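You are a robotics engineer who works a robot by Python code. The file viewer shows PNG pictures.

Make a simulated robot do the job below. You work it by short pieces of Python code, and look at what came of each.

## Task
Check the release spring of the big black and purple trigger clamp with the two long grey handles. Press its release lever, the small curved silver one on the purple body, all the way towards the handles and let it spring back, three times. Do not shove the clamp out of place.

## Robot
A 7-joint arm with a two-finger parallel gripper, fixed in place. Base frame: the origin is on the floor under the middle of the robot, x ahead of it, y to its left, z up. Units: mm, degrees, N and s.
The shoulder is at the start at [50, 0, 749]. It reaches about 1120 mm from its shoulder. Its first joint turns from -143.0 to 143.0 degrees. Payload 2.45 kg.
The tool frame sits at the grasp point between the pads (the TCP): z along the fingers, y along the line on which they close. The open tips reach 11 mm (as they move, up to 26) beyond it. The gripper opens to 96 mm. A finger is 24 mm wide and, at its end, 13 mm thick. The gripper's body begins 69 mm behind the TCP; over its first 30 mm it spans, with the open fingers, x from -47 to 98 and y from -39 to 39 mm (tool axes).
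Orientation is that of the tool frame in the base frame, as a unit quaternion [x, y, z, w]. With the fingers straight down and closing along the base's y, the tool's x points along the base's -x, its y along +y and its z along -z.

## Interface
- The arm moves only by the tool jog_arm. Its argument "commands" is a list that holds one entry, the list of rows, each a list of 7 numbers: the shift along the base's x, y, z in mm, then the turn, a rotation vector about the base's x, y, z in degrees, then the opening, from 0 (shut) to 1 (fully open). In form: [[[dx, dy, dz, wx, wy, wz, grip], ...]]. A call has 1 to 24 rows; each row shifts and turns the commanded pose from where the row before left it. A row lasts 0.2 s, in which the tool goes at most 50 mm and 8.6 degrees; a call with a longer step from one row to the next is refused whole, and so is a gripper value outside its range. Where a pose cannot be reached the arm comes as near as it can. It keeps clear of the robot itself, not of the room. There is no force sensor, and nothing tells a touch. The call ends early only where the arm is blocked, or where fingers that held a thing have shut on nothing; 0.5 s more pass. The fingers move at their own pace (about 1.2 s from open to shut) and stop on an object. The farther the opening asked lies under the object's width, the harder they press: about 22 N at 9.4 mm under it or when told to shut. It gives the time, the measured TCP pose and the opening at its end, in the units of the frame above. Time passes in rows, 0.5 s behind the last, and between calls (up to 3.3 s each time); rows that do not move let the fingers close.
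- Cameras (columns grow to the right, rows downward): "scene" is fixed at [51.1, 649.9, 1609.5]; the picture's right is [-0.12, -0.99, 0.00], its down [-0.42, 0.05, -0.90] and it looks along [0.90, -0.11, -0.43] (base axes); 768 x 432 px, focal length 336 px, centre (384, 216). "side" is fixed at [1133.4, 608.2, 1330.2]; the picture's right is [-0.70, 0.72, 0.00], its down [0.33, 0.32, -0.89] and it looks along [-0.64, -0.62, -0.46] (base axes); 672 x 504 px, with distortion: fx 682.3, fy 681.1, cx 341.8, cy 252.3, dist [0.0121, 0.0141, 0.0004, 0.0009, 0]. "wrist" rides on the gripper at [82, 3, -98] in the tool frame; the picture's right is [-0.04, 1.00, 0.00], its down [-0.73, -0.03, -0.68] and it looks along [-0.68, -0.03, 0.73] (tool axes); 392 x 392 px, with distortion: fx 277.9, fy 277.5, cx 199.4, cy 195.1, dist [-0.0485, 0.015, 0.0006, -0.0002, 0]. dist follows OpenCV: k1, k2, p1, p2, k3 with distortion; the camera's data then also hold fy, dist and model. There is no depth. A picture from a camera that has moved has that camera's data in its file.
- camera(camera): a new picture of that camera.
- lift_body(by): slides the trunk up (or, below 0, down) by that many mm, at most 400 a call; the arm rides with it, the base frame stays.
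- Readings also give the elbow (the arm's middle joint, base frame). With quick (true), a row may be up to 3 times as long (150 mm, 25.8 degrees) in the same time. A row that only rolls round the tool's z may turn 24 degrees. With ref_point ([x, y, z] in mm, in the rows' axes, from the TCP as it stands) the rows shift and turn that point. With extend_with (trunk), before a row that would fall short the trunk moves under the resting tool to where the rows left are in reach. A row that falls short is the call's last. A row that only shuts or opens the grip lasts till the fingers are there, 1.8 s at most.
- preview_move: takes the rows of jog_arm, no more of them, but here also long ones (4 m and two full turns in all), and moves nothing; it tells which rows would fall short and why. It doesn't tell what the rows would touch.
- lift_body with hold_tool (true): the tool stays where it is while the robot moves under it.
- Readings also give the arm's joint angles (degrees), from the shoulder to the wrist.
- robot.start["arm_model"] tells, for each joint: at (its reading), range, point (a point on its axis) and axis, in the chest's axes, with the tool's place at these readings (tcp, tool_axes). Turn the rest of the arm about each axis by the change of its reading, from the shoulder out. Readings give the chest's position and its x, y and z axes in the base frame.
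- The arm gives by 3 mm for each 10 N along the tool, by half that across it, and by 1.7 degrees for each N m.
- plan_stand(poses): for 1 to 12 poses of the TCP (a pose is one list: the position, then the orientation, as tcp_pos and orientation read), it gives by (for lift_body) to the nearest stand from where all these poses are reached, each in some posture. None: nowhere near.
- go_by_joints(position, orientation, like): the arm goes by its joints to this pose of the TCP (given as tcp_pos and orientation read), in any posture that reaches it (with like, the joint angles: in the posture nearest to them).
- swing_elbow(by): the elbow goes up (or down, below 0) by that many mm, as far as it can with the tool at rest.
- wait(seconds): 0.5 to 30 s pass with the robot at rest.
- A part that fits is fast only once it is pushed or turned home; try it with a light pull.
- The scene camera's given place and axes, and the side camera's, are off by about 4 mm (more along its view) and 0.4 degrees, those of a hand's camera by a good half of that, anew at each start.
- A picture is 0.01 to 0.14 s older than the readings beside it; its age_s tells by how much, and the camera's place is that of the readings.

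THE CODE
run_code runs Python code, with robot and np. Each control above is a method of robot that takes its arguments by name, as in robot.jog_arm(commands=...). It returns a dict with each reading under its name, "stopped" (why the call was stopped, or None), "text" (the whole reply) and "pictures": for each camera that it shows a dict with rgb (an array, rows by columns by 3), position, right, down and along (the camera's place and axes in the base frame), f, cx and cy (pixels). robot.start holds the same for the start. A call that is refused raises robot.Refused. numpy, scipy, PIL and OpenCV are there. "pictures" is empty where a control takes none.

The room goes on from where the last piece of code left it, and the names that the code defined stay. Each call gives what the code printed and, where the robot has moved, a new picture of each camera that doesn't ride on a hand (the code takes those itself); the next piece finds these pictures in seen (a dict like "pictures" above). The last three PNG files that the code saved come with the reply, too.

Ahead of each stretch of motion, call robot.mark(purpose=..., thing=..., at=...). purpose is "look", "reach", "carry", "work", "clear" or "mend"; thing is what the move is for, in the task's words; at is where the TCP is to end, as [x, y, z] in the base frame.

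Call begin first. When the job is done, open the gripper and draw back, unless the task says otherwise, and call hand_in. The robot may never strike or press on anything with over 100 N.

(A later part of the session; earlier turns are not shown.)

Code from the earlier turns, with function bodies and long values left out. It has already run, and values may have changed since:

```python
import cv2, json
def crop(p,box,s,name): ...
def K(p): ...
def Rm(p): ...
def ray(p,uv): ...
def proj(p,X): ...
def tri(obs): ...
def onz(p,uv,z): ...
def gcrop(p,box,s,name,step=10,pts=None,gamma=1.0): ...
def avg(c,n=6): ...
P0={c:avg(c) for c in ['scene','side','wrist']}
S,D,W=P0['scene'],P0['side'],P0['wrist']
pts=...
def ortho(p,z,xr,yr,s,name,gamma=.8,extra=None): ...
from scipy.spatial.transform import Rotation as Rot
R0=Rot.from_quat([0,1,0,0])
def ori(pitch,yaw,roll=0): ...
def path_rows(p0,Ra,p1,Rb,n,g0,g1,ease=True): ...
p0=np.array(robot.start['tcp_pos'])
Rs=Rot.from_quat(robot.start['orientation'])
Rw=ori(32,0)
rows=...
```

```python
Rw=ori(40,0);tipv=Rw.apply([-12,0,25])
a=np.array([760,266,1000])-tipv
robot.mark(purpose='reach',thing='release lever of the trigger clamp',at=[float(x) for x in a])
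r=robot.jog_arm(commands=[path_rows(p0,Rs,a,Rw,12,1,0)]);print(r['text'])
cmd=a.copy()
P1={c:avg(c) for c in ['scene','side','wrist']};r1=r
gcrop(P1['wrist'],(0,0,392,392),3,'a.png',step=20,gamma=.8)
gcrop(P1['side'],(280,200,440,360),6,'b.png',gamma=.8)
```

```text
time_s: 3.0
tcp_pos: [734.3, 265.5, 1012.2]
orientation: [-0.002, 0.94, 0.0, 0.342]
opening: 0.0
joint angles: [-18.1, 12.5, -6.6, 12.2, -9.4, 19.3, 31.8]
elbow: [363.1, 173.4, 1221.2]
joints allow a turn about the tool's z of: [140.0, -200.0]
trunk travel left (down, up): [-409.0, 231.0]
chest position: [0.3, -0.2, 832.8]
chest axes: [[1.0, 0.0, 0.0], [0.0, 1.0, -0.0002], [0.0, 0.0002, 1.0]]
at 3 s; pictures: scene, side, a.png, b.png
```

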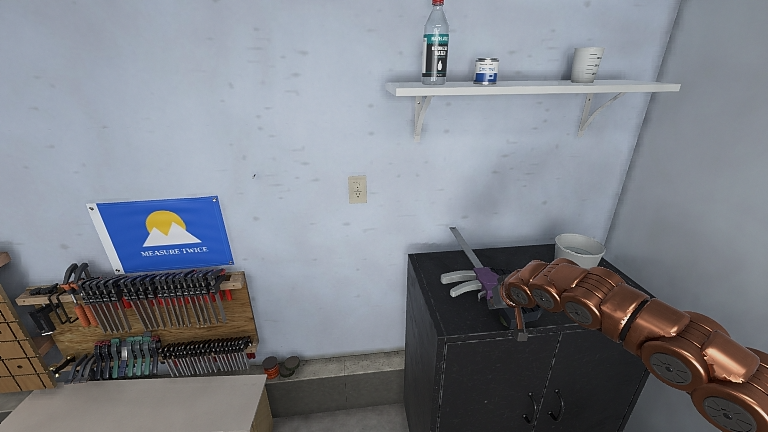

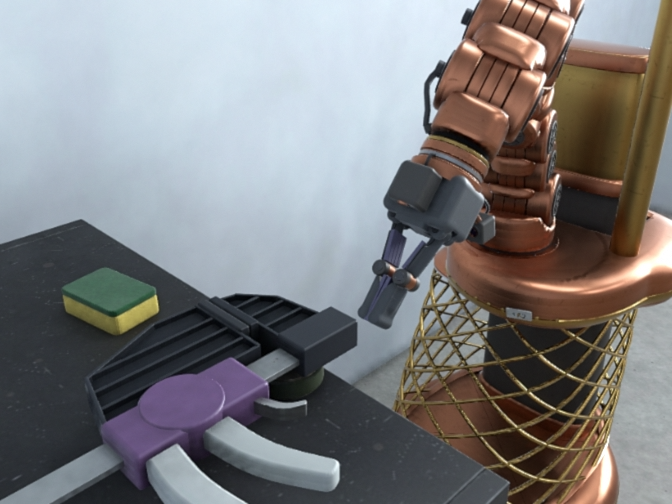

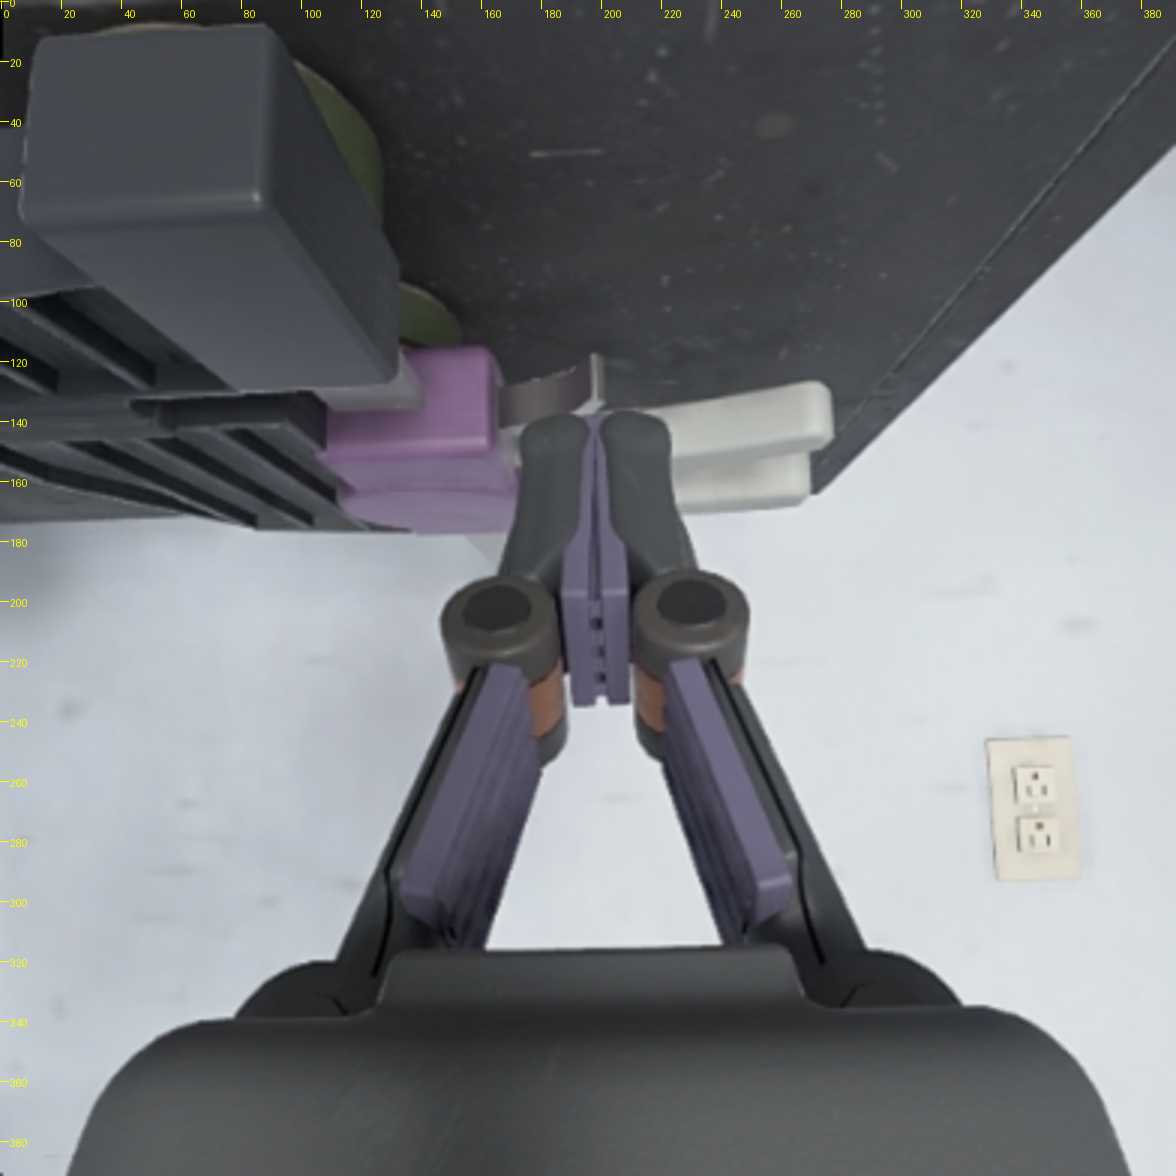

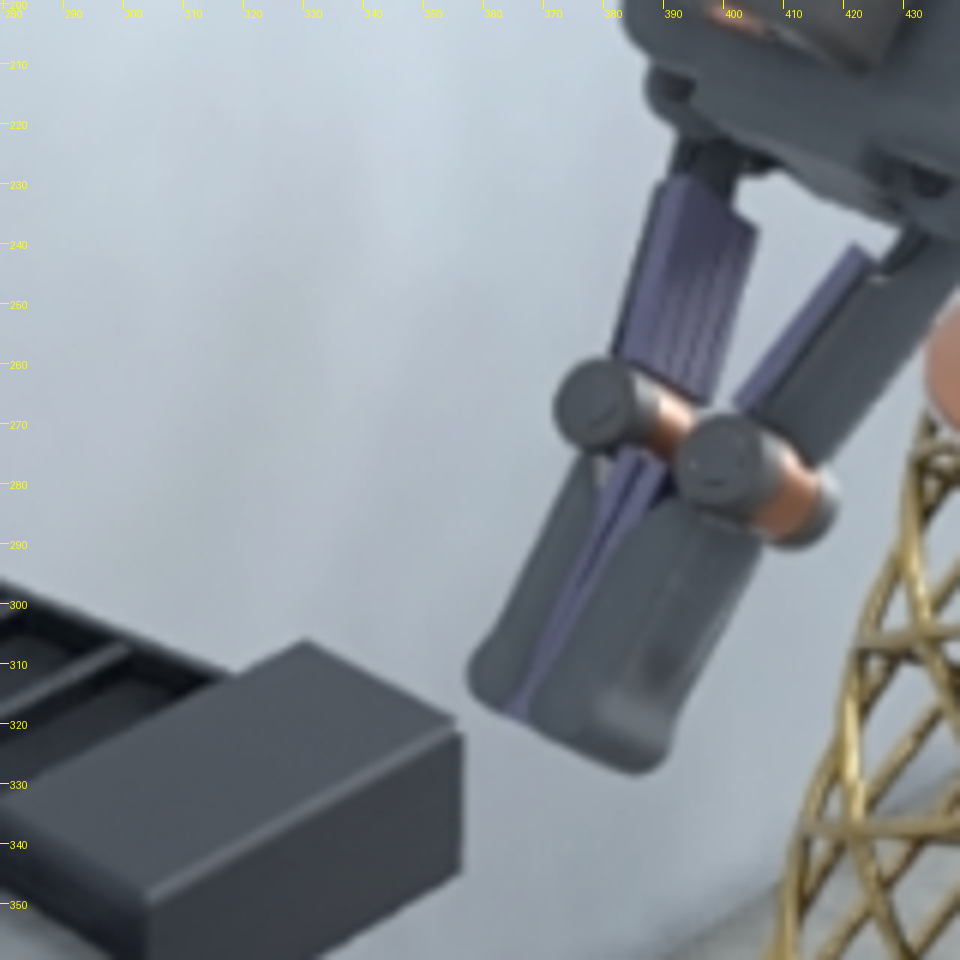

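```python
W1,D1=P1['wrist'],P1['side']
gcrop(W1,(140,100,230,170),12,'a.png',step=5,gamma=.8)
Rt=Rot.from_quat(r1['orientation']);tp=np.array(r1['tcp_pos'])
for L in (20,23,26):
    print(L,proj(D1,tp+Rt.apply([[-12,0,L],[-11,0,L],[12,0,L]])).round(1).tolist(),proj(W1,tp+Rt.apply([[12,0,L],[11,0,L]])).round(1).tolist())
for k,uv in {'levertip top':(199,134),'levertip bot':(198.5,117),'purple near-left top':(163.5,148.5),'black near-left top':(85.5,65.5),'black far-left top':(131.5,125)}.items():
    print(k,tri(pts[k]+[(W1,uv)]),tri([pts[k][1],(W1,uv)]),tri([pts[k][2],(W1,uv)]))
```

```text
20 [[361.0, 311.7], [361.6, 312.0], [374.5, 318.1]] [[198.0, 137.0], [198.1, 138.8]]
23 [[359.5, 314.7], [360.1, 315.0], [373.0, 321.1]] [[198.0, 133.8], [198.1, 135.6]]
26 [[358.0, 317.8], [358.6, 318.1], [371.5, 324.1]] [[198.1, 130.8], [198.2, 132.5]]
levertip top (array([829. , 265.4, 951. ]), [0.2, 3.9, 2.4, 4.0]) (array([830. , 267. , 952.4]), [3.6, 3.6]) (array([822.8, 262.9, 955.1]), [2.4, 2.4])
levertip bot (array([829.3, 265.2, 936.6]), [1.3, 4.2, 1.9, 3.3]) (array([830.2, 266.9, 937.5]), [3.5, 3.5]) (array([824. , 263.2, 940.3]), [2.0, 2.0])
purple near-left top (array([842.9, 232.4, 959.3]), [2.5, 2.8, 3.8, 2.7]) (array([843.2, 234.1, 960.5]), [2.3, 2.3]) (array([838.5, 231.4, 960.8]), [3.0, 3.0])
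black near-left top (array([716.3, 219.1, 958.8]), [1.3, 4.1, 1.7, 3.6]) (array([717. , 220.5, 959.6]), [3.7, 3.7]) (array([714.7, 218.1, 961. ]), [2.3, 2.3])
black far-left top (array([786.5, 220. , 959.6]), [0.8, 2.9, 1.6, 2.5]) (array([786.8, 221.1, 960.3]), [2.5, 2.5]) (array([784.7, 219.1, 961.2]), [1.7, 1.7])
at 3 s; pictures: a.png
```

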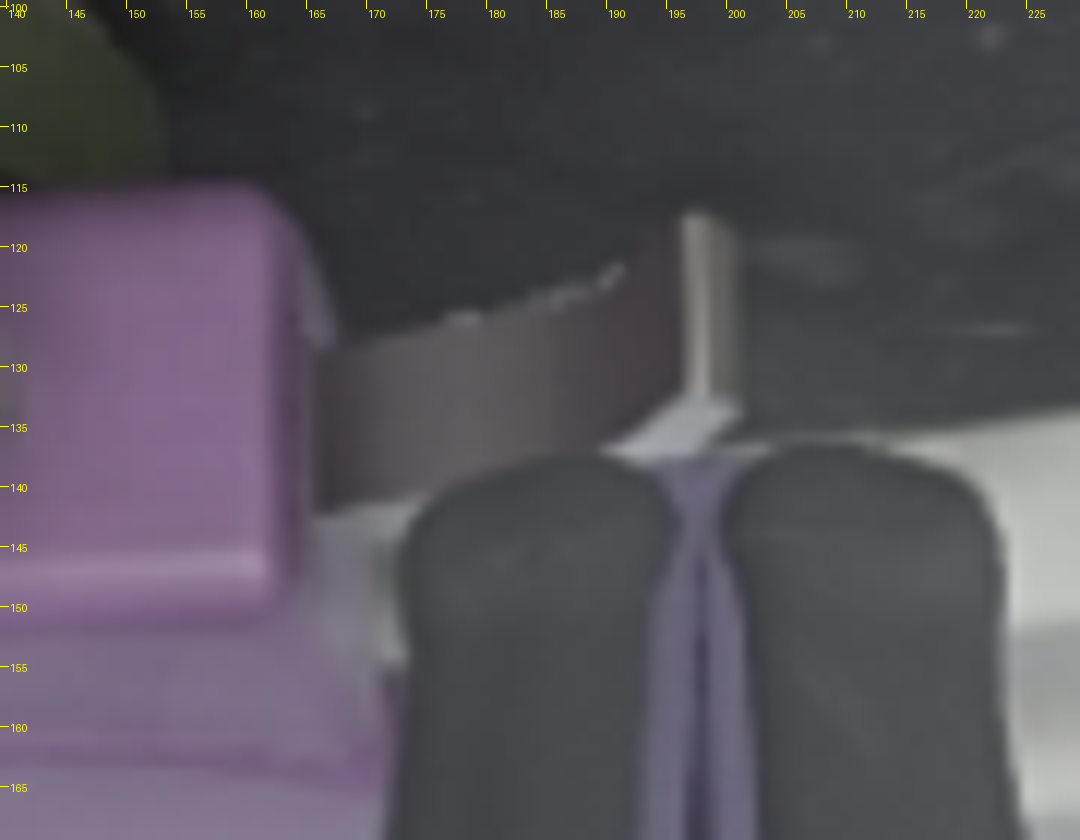

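```python
from scipy.optimize import least_squares
T0=(p0,Rs);T1=(tp,Rt)
def adj(p,e):
    q=dict(p);M=Rm(p);q['position']=np.array(p['position'])+M.T@e[:3]
    M2=Rot.from_rotvec(e[3:],degrees=True).as_matrix()@M;q['right'],q['down'],q['along']=M2;return q
w1={'levertip top':(199,133.7),'levertip bot':(198.5,117.5),'purple near-left top':(162.5,148),'black near-left top':(85.5,65.5),'black far-left top':(131.5,125)}
names=list(w1)
def cams(x): return {id(S):adj(S,x[0:6]),id(D):adj(D,x[6:12]),id(W):adj(W,x[12:18]),id(W1):adj(W1,x[12:18])}
def res(x):
    C=cams(x);w,L,h,k,kz=x[18:23];X=x[23:].reshape(-1,3);o=[]
    o+=list(x[0:6]/[3,3,5,.3,.3,.3])+list(x[6:12]/[3,3,5,.3,.3,.3])+list(x[12:18]/[1.7,1.7,2.5,.2,.2,.2])+[(w-11)/1.5,(L-24)/3]
    for n,Xi in zip(names,X):
        for p,uv in pts[n]+[(W1,w1[n])]: o+=list((proj(C[id(p)],Xi)[0]-uv)/.8)
    def g(p,T,v,uv,s=.8): o.extend((proj(C[id(p)],T[0]+T[1].apply(v))[0]-uv)/s)
    g(D,T1,[-h,-k,kz],(379,267));g(D,T1,[-h,k,kz],(399.3,276.5));g(D,T1,[-w,0,L],(365.5,319.5))
    g(W1,T1,[h,-k,kz],(165.3,202.3));g(W1,T1,[h,k,kz],(230,201.2));g(W1,T1,[w,0,L],(198,137.5))
    g(D,T0,[-w,-48,11],(397,108.7),1.2);g(D,T0,[w,-48,11],(409.3,105.3),1.2);g(D,T0,[-w,48,11],(462.5,125.3),1.2)
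    g(W,T0,[w,-48,11],(94.5,159),2);g(W,T0,[w,48,11],(304,150.5),2);g(W,T0,[-w,-48,11],(108.5,196),2)
    return np.array(o)
x0=np.r_[np.zeros(18),11,23,14,12,-20,np.concatenate([tri(pts[n])[0] for n in names])]
sol=least_squares(res,x0);xs=sol.x
print(sol.cost,xs[:18].reshape(3,6).round(2),xs[18:23].round(1));print(dict(zip(names,xs[23:].reshape(-1,3).round(1).tolist())));print(sol.fun[20:].round(1))
Dc=adj(D,xs[6:12])
zt=xs[25]
ortho(Dc,zt,(790,930),(190,300),8,'a.png')
```

```text
19.98644246910457 [[ 0.02 -0.06 -0.06 -0.02 -0.02 -0.03]
 [-3.64 -1.03  5.32 -0.02  0.18  0.05]
 [ 0.15 -3.51 -2.    0.5   0.1  -0.25]] [ 11.5  25.3  11.7  12.3 -21.3]
{'levertip top': [831.1, 264.2, 951.5], 'levertip bot': [831.5, 264.2, 937.1], 'purple near-left top': [844.5, 230.6, 959.2], 'black near-left top': [718.1, 217.0, 957.7], 'black far-left top': [788.6, 218.2, 959.0]}
[ 0.1 -0.6 -0.2 -0.3  0.6  0.8  0.  -0.8 -0.5 -0.3 -0.3 -0.4  0.4  0.6
  0.1 -0.7  0.4  0.7  0.4  0.6  0.4  1.5 -0.6 -0.1 -0.1  0.2  0.3 -0.5
 -1.3  0.9  0.4 -0.3  0.1 -0.   0.7  0.8 -0.4  0.2 -0.4  0.5 -1.1 -0.1
  0.3 -0.  -0.5 -0.3  0.6  0.7  0.1 -0.5  0.1  0.   0.5  0.3  0.2  0.1
 -0.3  0.   0.7 -0.7 -2.  -0.4  0.1 -1.5]
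at 3 s; pictures: a.png
```

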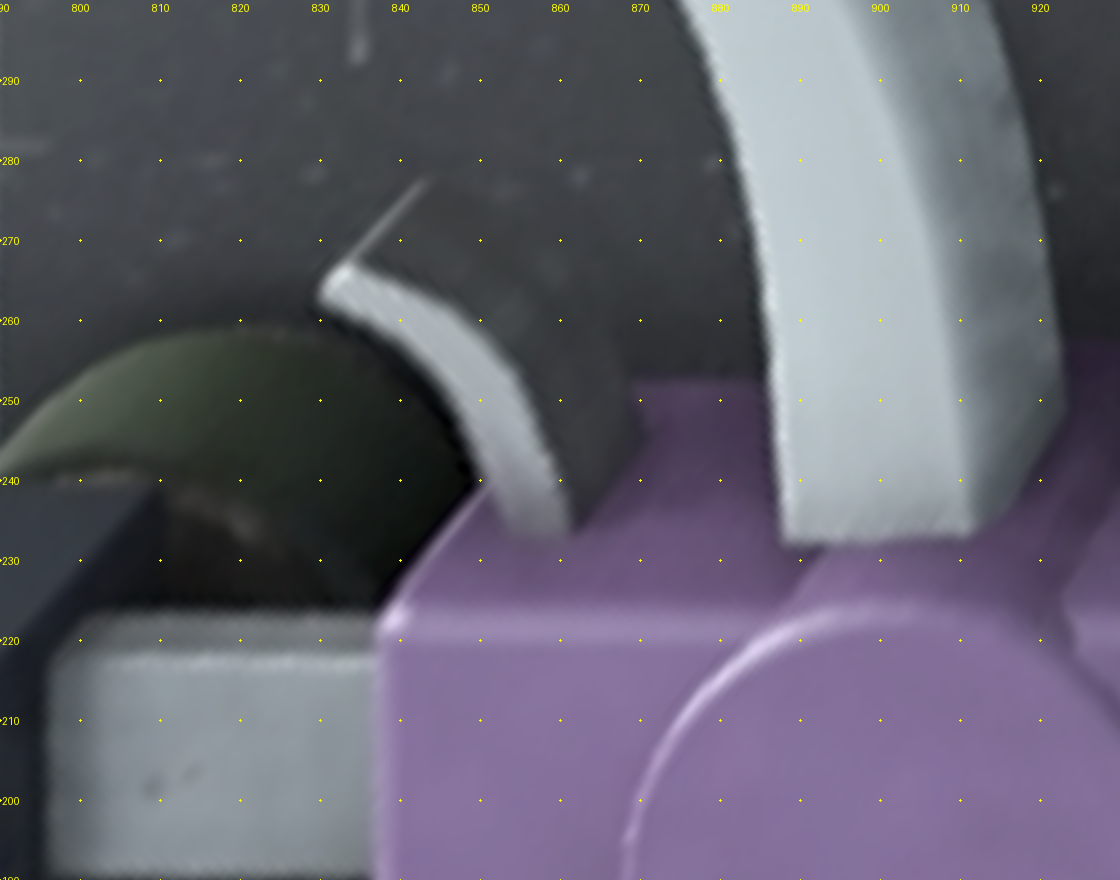

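```python
tipv=Rw.apply([-11.5,0,25.3])
b=np.array([825,267,944])-tipv
robot.mark(purpose='reach',thing='release lever of the trigger clamp',at=[float(x) for x in b])
r=robot.jog_arm(commands=[path_rows(cmd,Rw,b,Rw,7,0,0)]);print(r['text'])
cmd=b.copy()
def tipnow(r): return (np.array(r['tcp_pos'])+Rot.from_quat(r['orientation']).apply([-11.5,0,25.3])).round(1)
print(tipnow(r))
P2={c:avg(c) for c in ['scene','side','wrist']};r2=r
gcrop(P2['wrist'],(80,60,300,260),5,'a.png',step=20,gamma=.8)
gcrop(P2['side'],(220,330,380,470),7,'b.png',gamma=.8,pts=proj(Dc,tipnow(r)))
```

```text
time_s: 4.8
tcp_pos: [798.9, 267.3, 957.0]
orientation: [-0.001, 0.94, 0.0, 0.342]
opening: 0.0
joint angles: [-15.8, 16.9, -6.3, 8.6, -11.4, 19.6, 30.8]
elbow: [424.1, 178.2, 1165.8]
joints allow a turn about the tool's z of: [140.0, -200.0]
trunk travel left (down, up): [-409.0, 231.0]
chest position: [0.3, -0.1, 832.8]
chest axes: [[1.0, 0.0, 0.0], [0.0, 1.0, -0.0002], [0.0, 0.0002, 1.0]]
[824.  267.3 945. ]
at 5 s; pictures: scene, side, a.png, b.png
```

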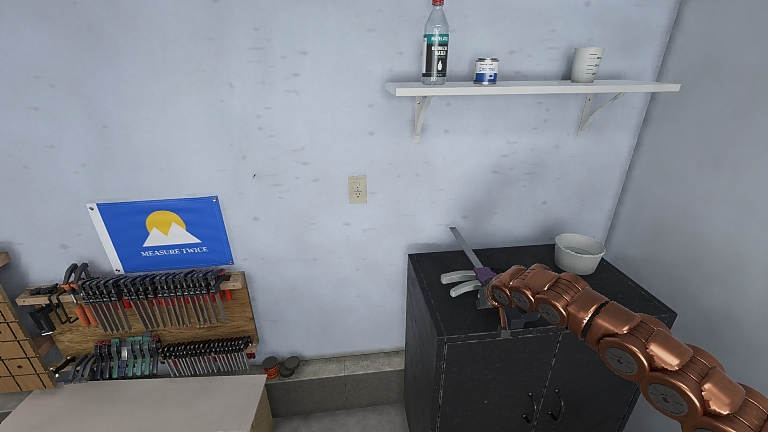

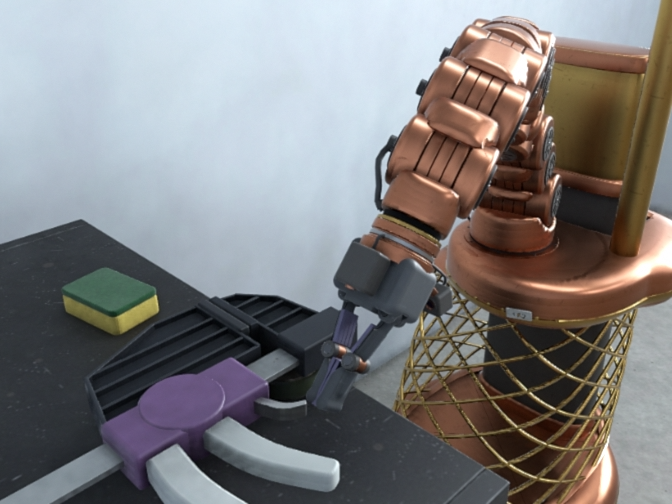

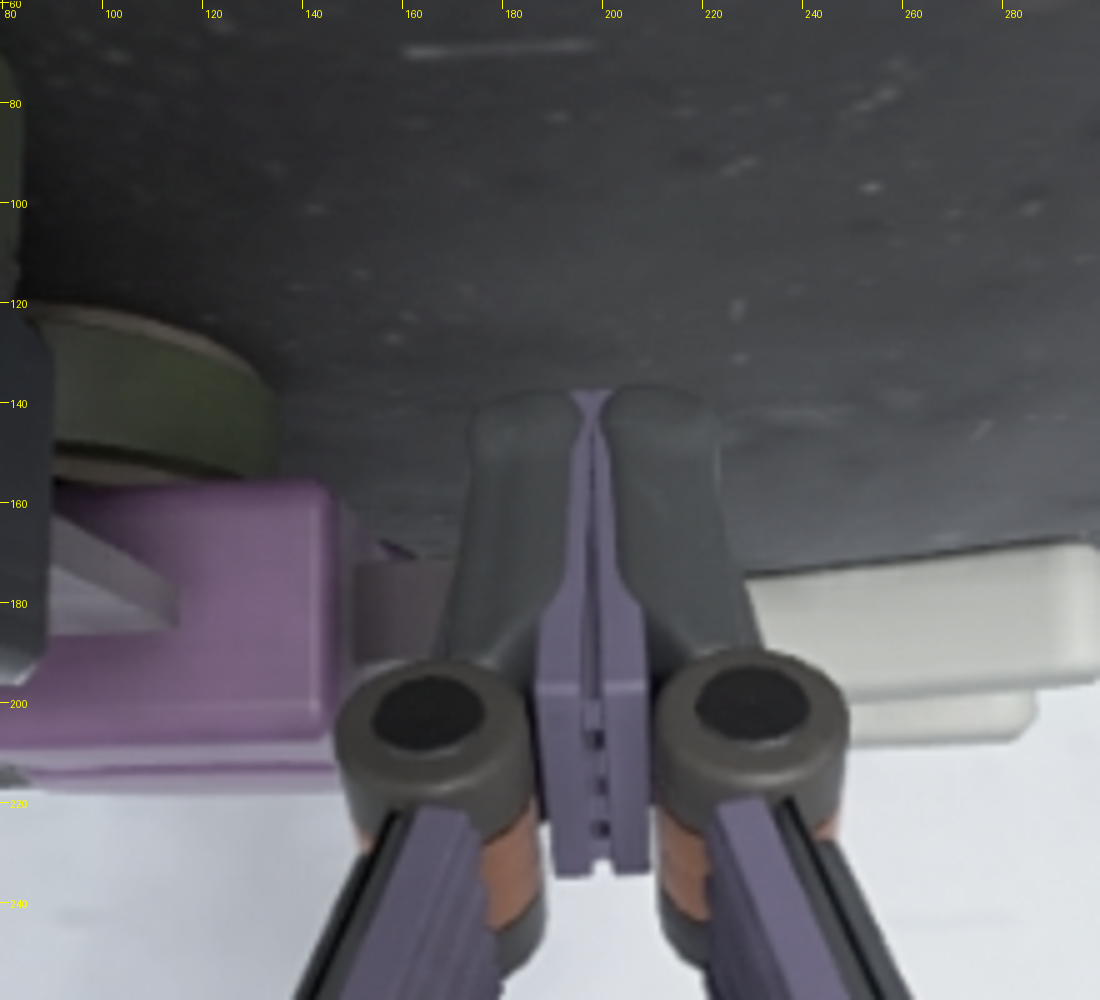

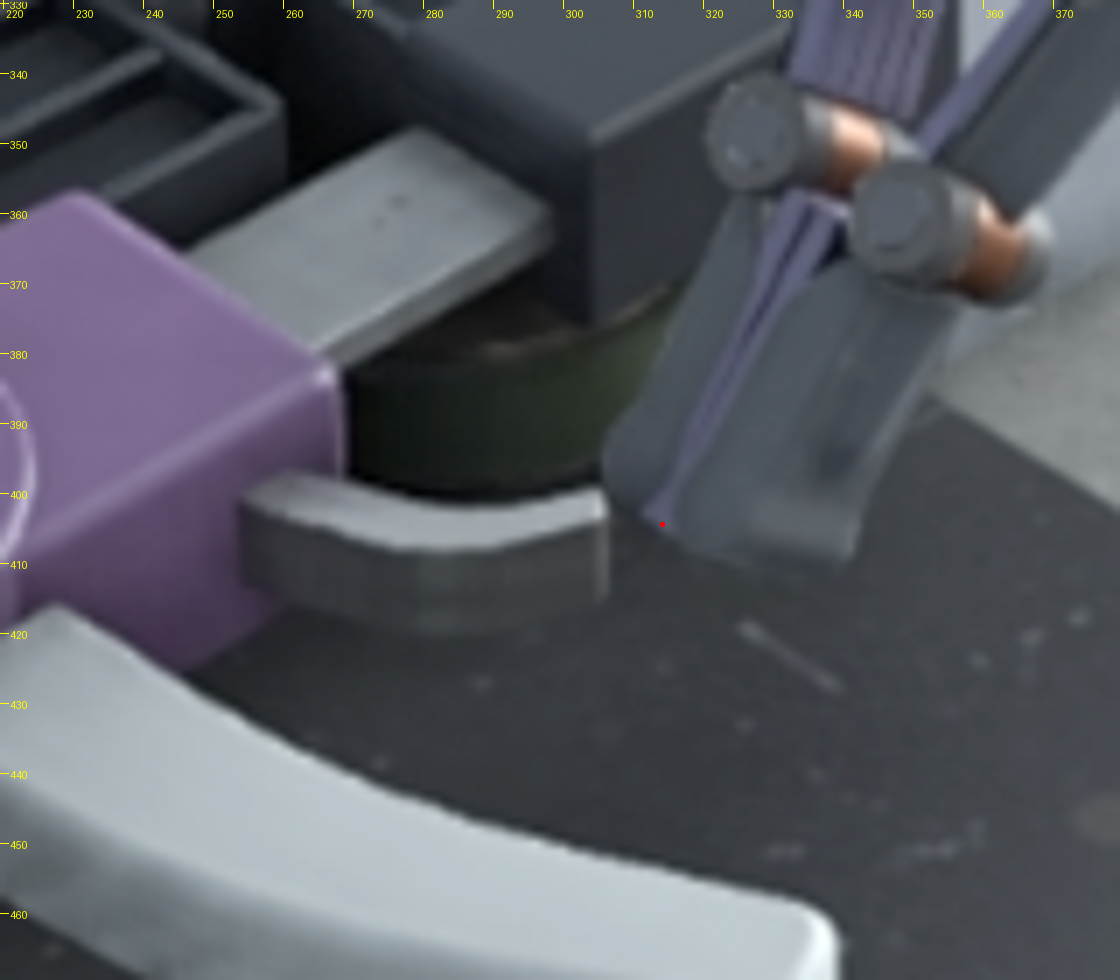

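```python
from scipy.ndimage import map_coordinates, gaussian_filter
def gray(p,s=.7): return gaussian_filter(p['rgb'].astype(float).mean(2),s)
def samp(G,xy,z):
    uv=proj(Dc,np.c_[xy,np.full(len(xy),z)]);return map_coordinates(G,[uv[:,1],uv[:,0]],order=3,prefilter=False)
def polypts(poly,st):
    poly=np.array(poly,np.float32);g=np.stack(np.meshgrid(np.arange(poly[:,0].min(),poly[:,0].max(),st),np.arange(poly[:,1].min(),poly[:,1].max(),st)),-1).reshape(-1,2)
    return np.array([q for q in g if cv2.pointPolygonTest(poly,(float(q[0]),float(q[1])),False)>0],float)
LP=polypts([(829,262),(832,269),(842,266),(852,259),(859,249),(861,241),(849,241),(844,250),(837,256.5)],.6)
BP=np.r_[polypts([(878,228),(878,290),(855,335),(885,355),(965,270),(975,160),(832,160),(832,215)],2)]
G0=gray(P2['side'])
def fit(G,Q,z,inits):
    c=Q.mean(0);t=samp(G0,Q,z);t=(t-t.mean())/t.std()
    def f(x):
        a=np.radians(x[2]);M=np.array([[np.cos(a),-np.sin(a)],[np.sin(a),np.cos(a)]])
        v=samp(G,(Q-c)@M.T+c+x[:2],z);return (v-v.mean())/v.std()-t
    best=min((least_squares(lambda y:f(y-100),np.array(i,float)+100,diff_step=1e-4) for i in inits),key=lambda s:s.cost)
    return best.x-100,c,2*best.cost/len(Q)
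def track(p):
    G=gray(p);xb,cb,eb=fit(G,BP,957,[[0,0,0]])
    c=LP.mean(0);ini=[]
    for an in (0,-8,-16,-24,-32):
        a=np.radians(an);M=np.array([[np.cos(a),-np.sin(a)],[np.sin(a),np.cos(a)]]);pv=np.array([857,222]);ini.append([*(M@(c-pv)+pv-c),an])
    xl,c,el=fit(G,LP,zt,ini)
    a=np.radians(xl[2]);M=np.array([[np.cos(a),-np.sin(a)],[np.sin(a),np.cos(a)]])
    tipl=M@(np.array([830,263])-c)+c+xl[:2]
    pv=np.linalg.solve(np.eye(2)-M,c+xl[:2]-M@c) if abs(xl[2])>2 else None
    print('body',xb.round(2),round(eb,3),'| lever',xl.round(2),round(el,3),'tip',tipl.round(2),'pivot',None if pv is None else pv.round(1))
    return xb,xl,tipl
track(P0['side']);track(P1['side'])
log=[]
def goto(t,n=3):
    global cmd
    b=np.array(t,float)-tipv
    r=robot.jog_arm(commands=[path_rows(cmd,Rw,b,Rw,n,0,0)]);cmd=b.copy()
    print('t',r['time_s'],'cmd',t,'tip',tipnow(r),r['orientation'],r['opening'],r['stopped']);return r
def look(r):
    p=avg('side');o=track(p);log.append((cmd+tipv,tipnow(r),o,p))
    gcrop(p,(220,330,380,470),7,'b.png',gamma=.8,pts=proj(Dc,tipnow(r)));return o
robot.mark(purpose='work',thing='release lever of the trigger clamp',at=[float(x) for x in np.array([838,270,943.5])-tipv])
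r=goto([838,270,943.5],4);look(r)
```

```text
body [-0.15 -0.01 -0.04] 0.014 | lever [-0.31  0.31  0.58] 0.007 tip [829.61 263.15] pivot None
body [-0.12 -0.   -0.05] 0.006 | lever [-0.23  0.24  0.37] 0.004 tip [829.71 263.13] pivot None
t 6.0 cmd [838, 270, 943.5] tip [834.6 271.4 943.9] [-0.001, 0.94, -0.001, 0.34] 0.0 None
body [ 0.32  0.2  -0.2 ] 0.002 | lever [ 2.66  1.22 -4.52] 0.019 tip [833.35 265.45] pivot [862.7 221.7]
at 6 s; pictures: scene, side, b.png
```

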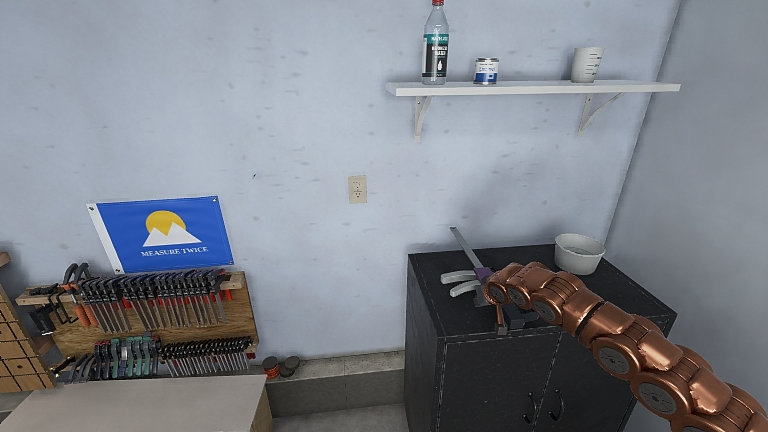

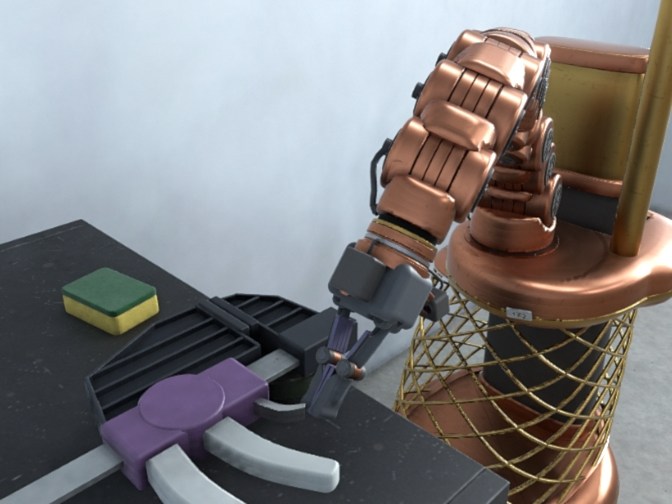

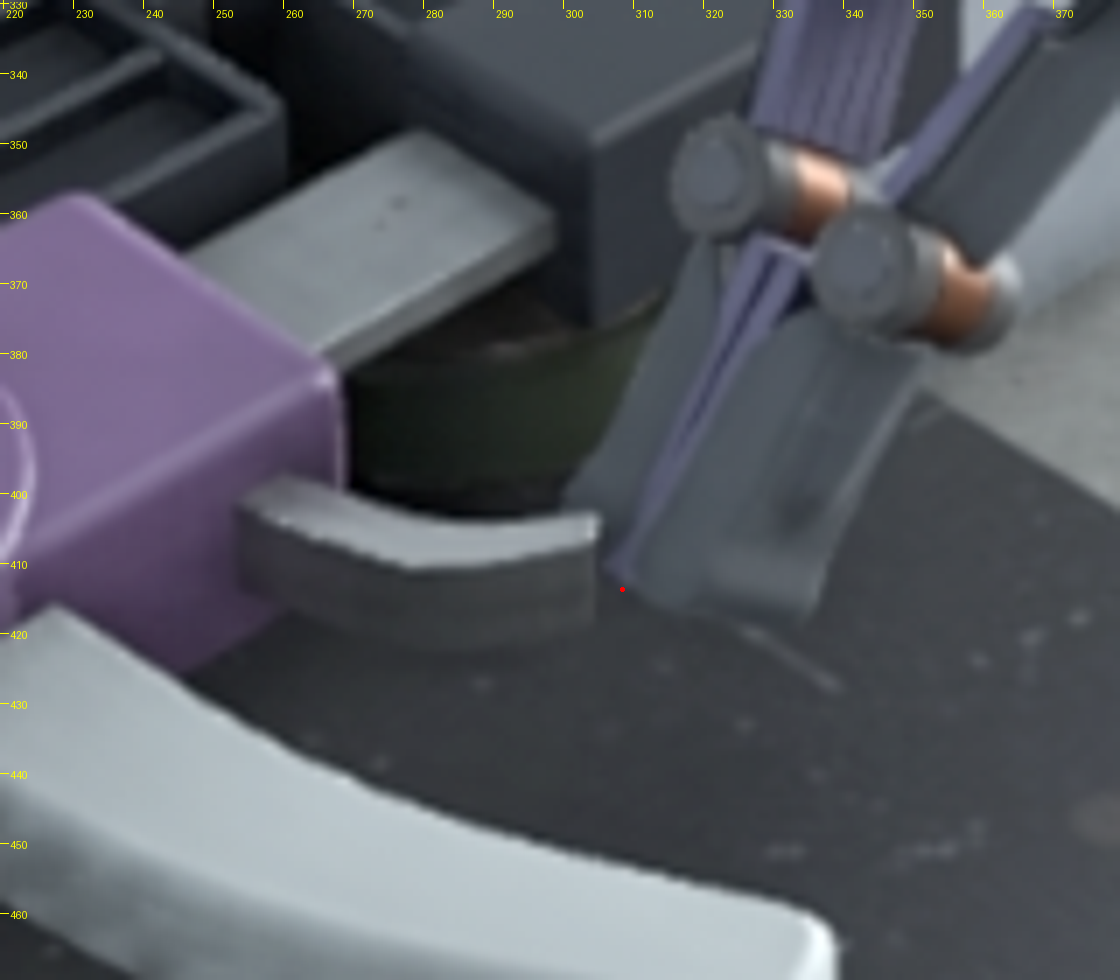

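```python
look(r)
w=avg('wrist');gcrop(w,(80,60,300,260),5,'a.png',step=20,gamma=.8)
print(robot.camera(camera='wrist')['text'])
d=(log[-1][3]['rgb'].astype(float)-P2['side']['rgb'])*4+128
crop({'rgb':d.clip(0,255).astype(np.uint8)},(0,270,400,504),3,'c.png')
```

```text
body [ 0.32  0.2  -0.2 ] 0.002 | lever [ 2.66  1.22 -4.52] 0.019 tip [833.35 265.44] pivot [862.7 221.7]
taken
at 6 s; pictures: b.png, a.png, c.png
```

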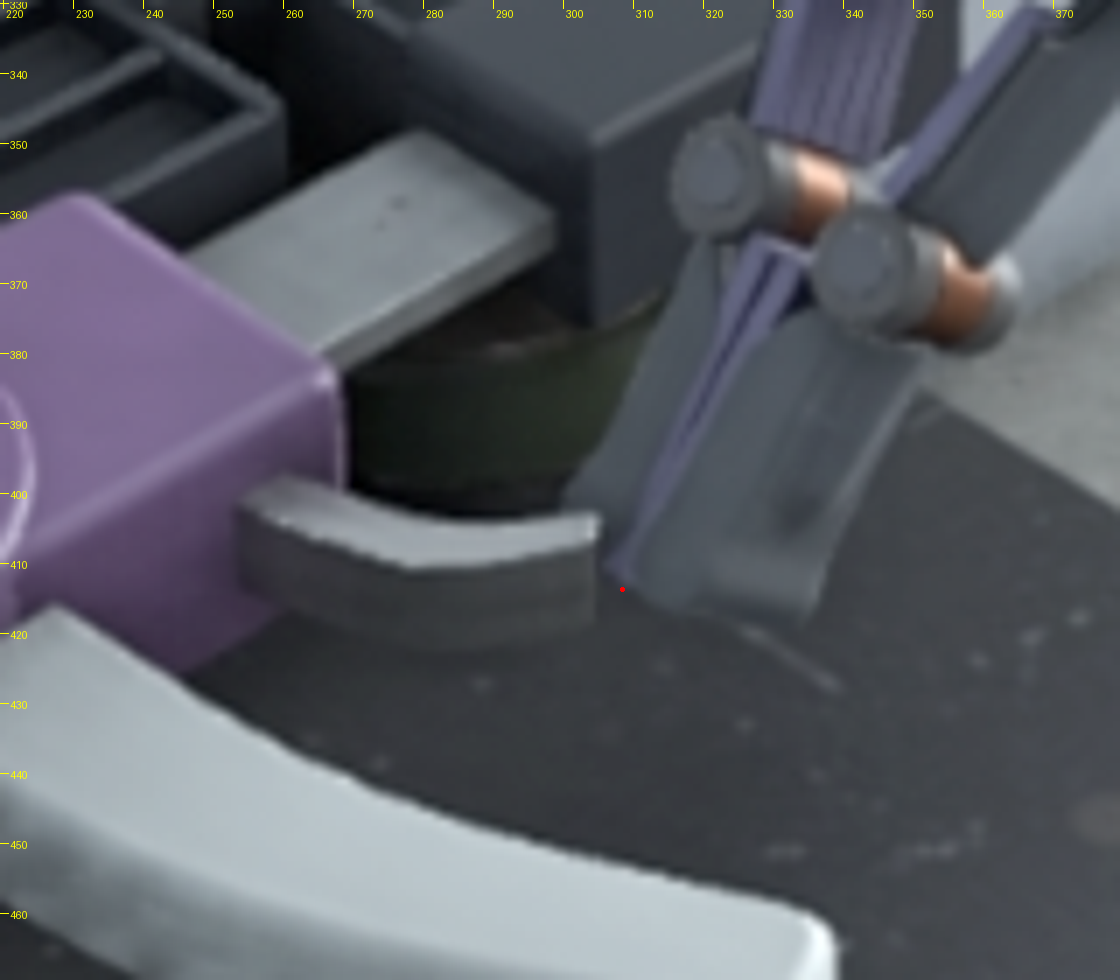

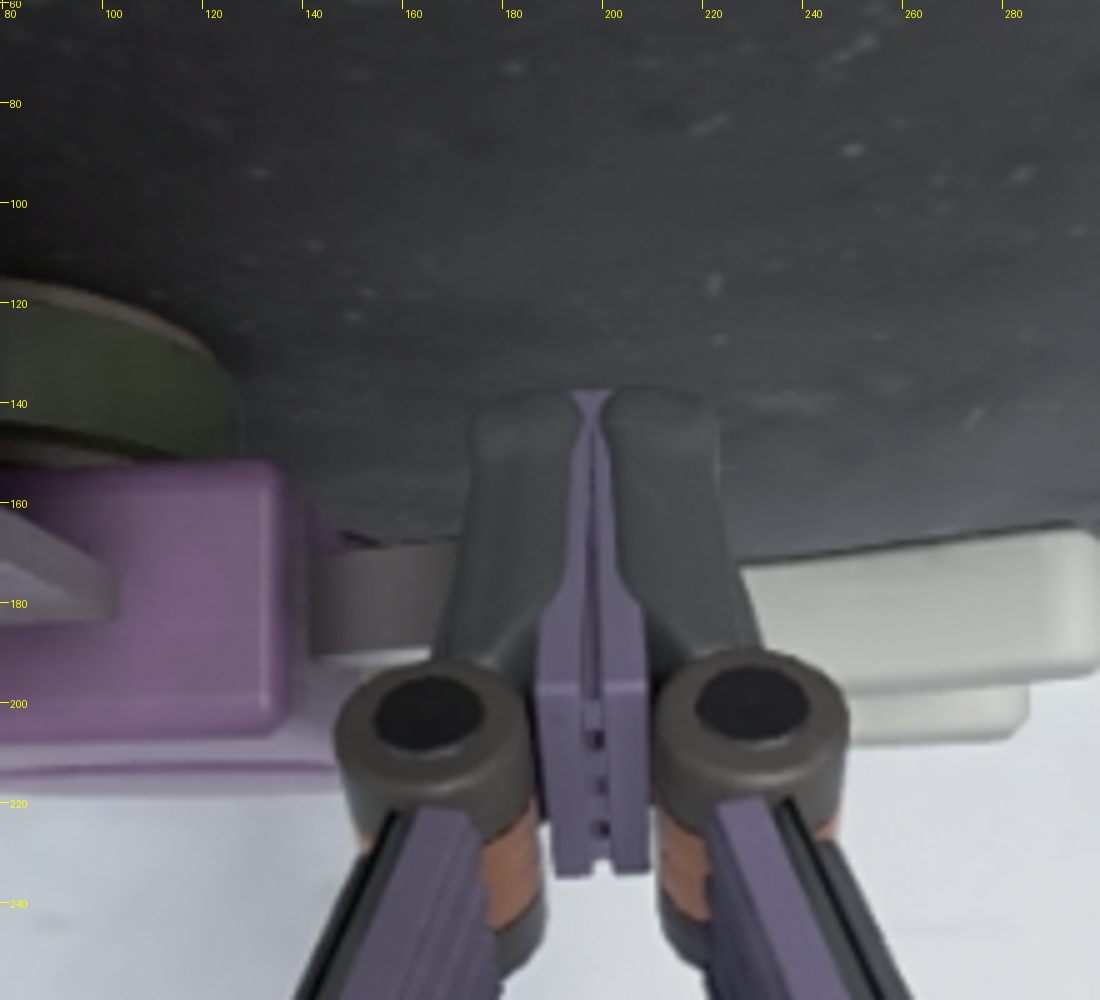

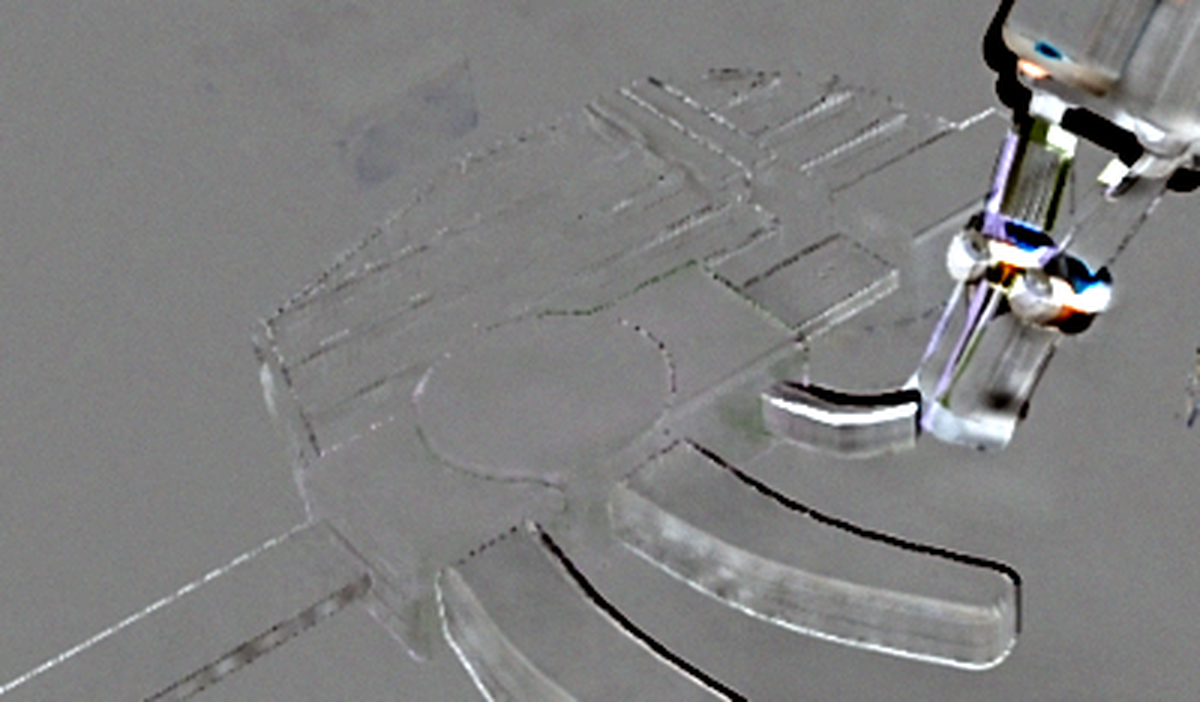

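```python
robot.mark(purpose='work',thing='release lever of the trigger clamp',at=[float(x) for x in np.array([842,270.3,943.3])-tipv])
r=goto([842,270.3,943.3],2);look(r)
```

```text
t 6.7 cmd [842, 270.3, 943.3] tip [839.1 272.3 943.3] [-0.003, 0.941, 0.002, 0.34] 0.0 None
body [ 0.32  0.01 -0.14] 0.002 | lever [ 5.01  1.75 -9.28] 0.011 tip [836.54 267.21] pivot [859.2 224.8]
at 7 s; pictures: scene, side, b.png
```

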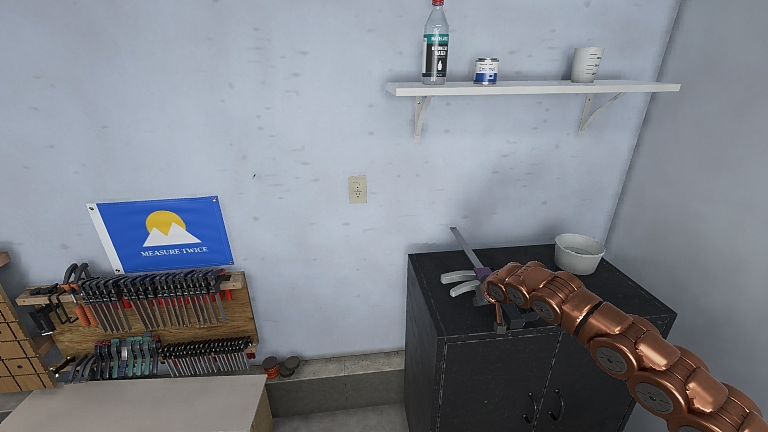

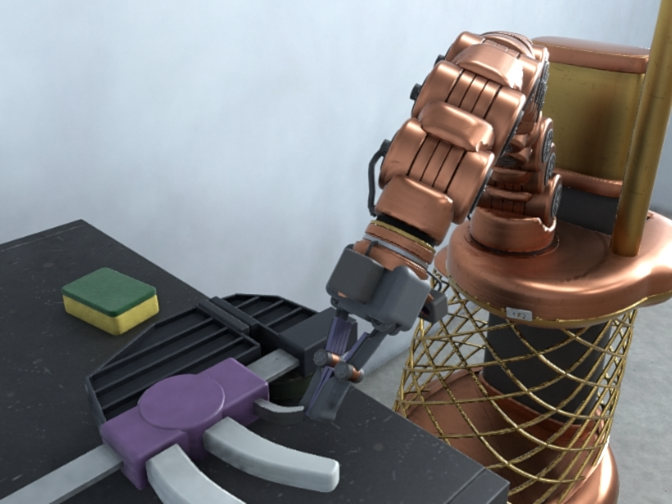

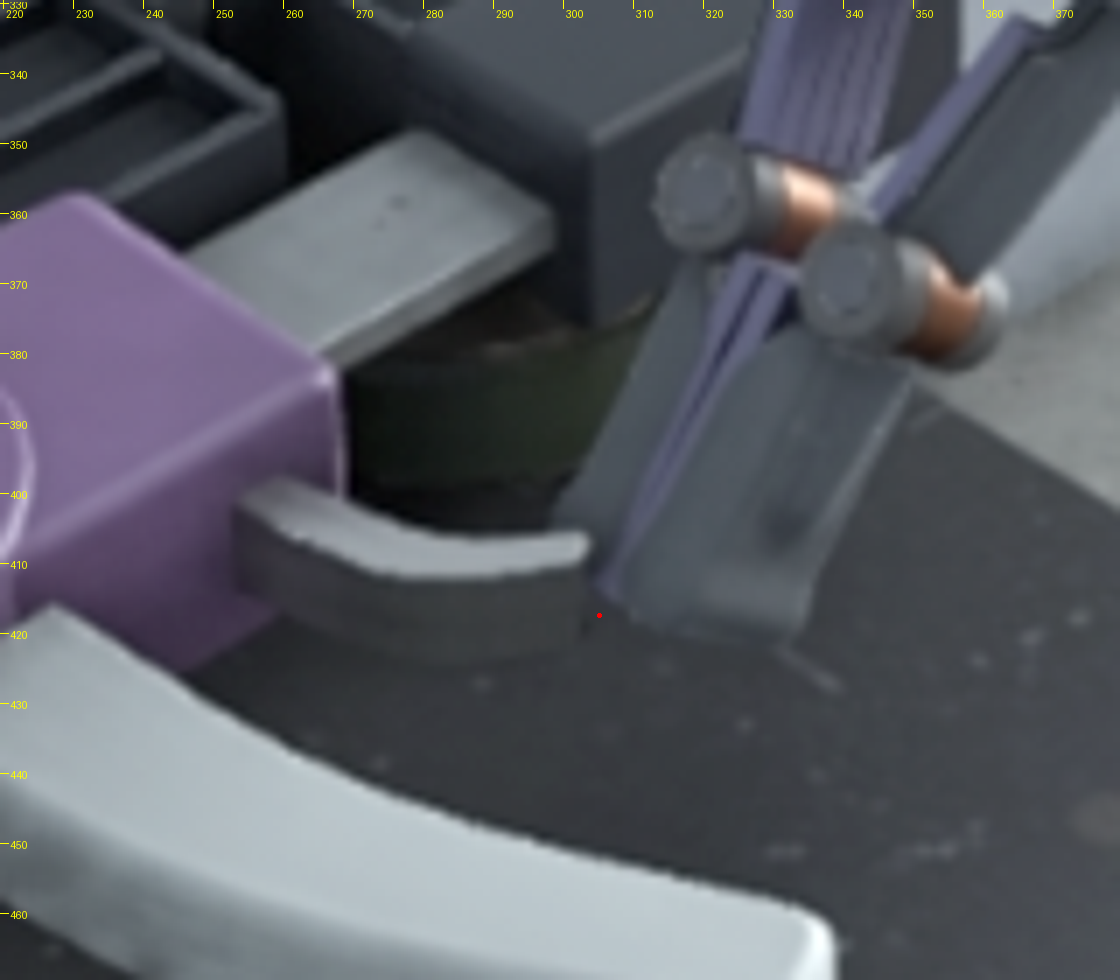

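```python
robot.mark(purpose='work',thing='release lever of the trigger clamp',at=[float(x) for x in np.array([846,271.5,943.2])-tipv])
r=goto([846,271.5,943.2],2);look(r)
```

```text
t 7.5 cmd [846, 271.5, 943.2] tip [841.7 273.5 944.9] [-0.003, 0.94, 0.002, 0.34] 0.0 None
body [ 0.53 -0.32 -0.01] 0.003 | lever [  7.39   1.88 -14.03] 0.022 tip [839.85 268.48] pivot [857.2 225.7]
at 8 s; pictures: scene, side, b.png
```

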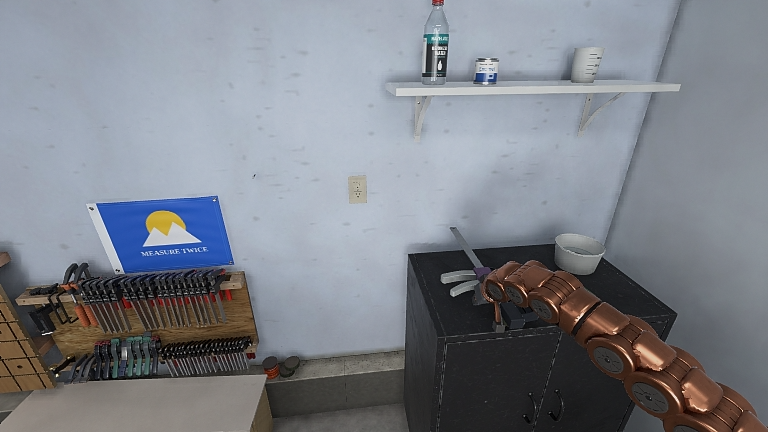

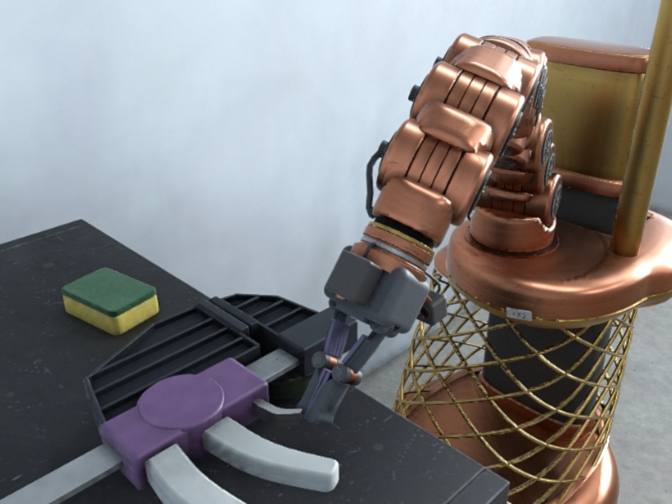

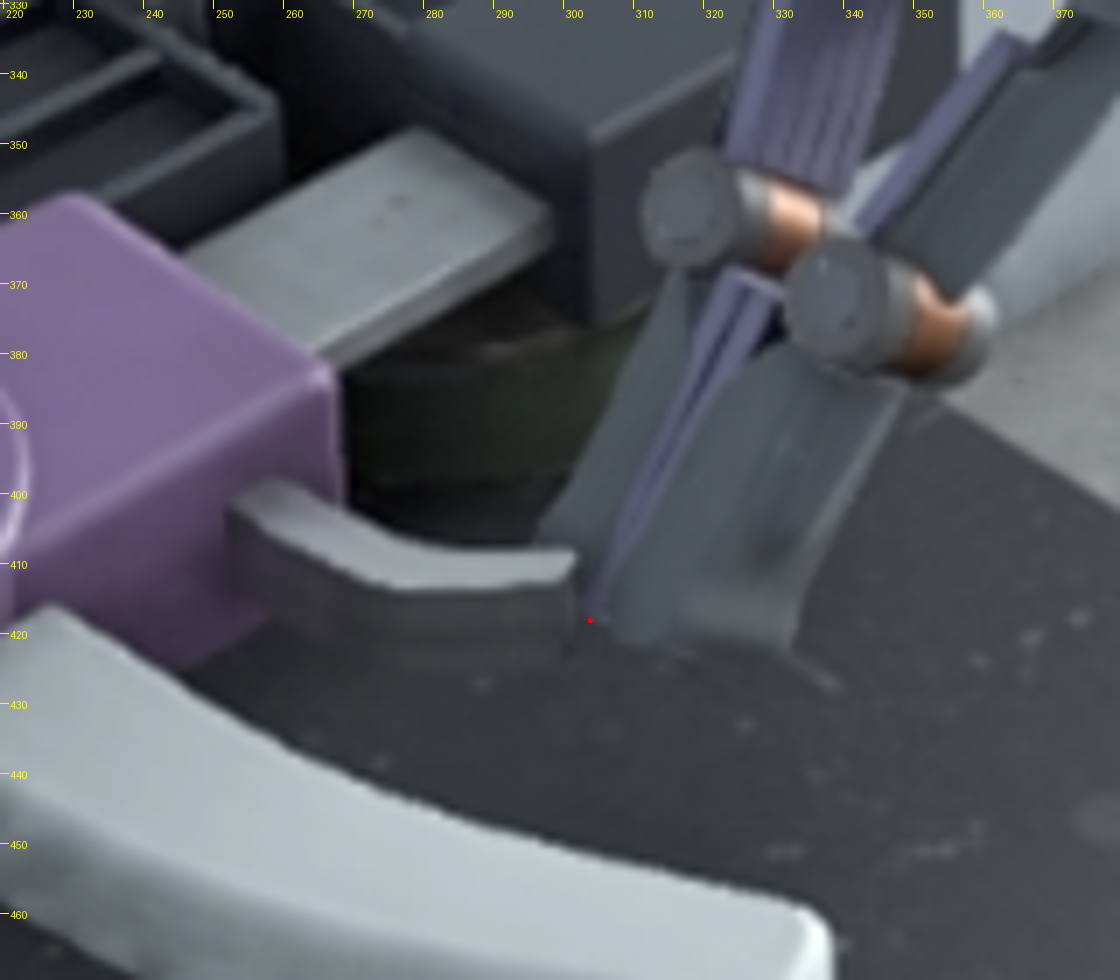

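```python
robot.mark(purpose='work',thing='release lever of the trigger clamp',at=[float(x) for x in np.array([849,272.8,943.0])-tipv])
r=goto([849,272.8,943.0],2);look(r)
```

```text
t 8.4 cmd [849, 272.8, 943.0] tip [843.9 274.8 943.4] [-0.003, 0.941, 0.0, 0.339] 0.0 None
body [ 2.19 -0.14 -0.1 ] 0.004 | lever [  9.41   1.89 -15.32] 0.034 tip [842.14 268.79] pivot [857.6 220.8]
at 8 s; pictures: scene, side, b.png
```

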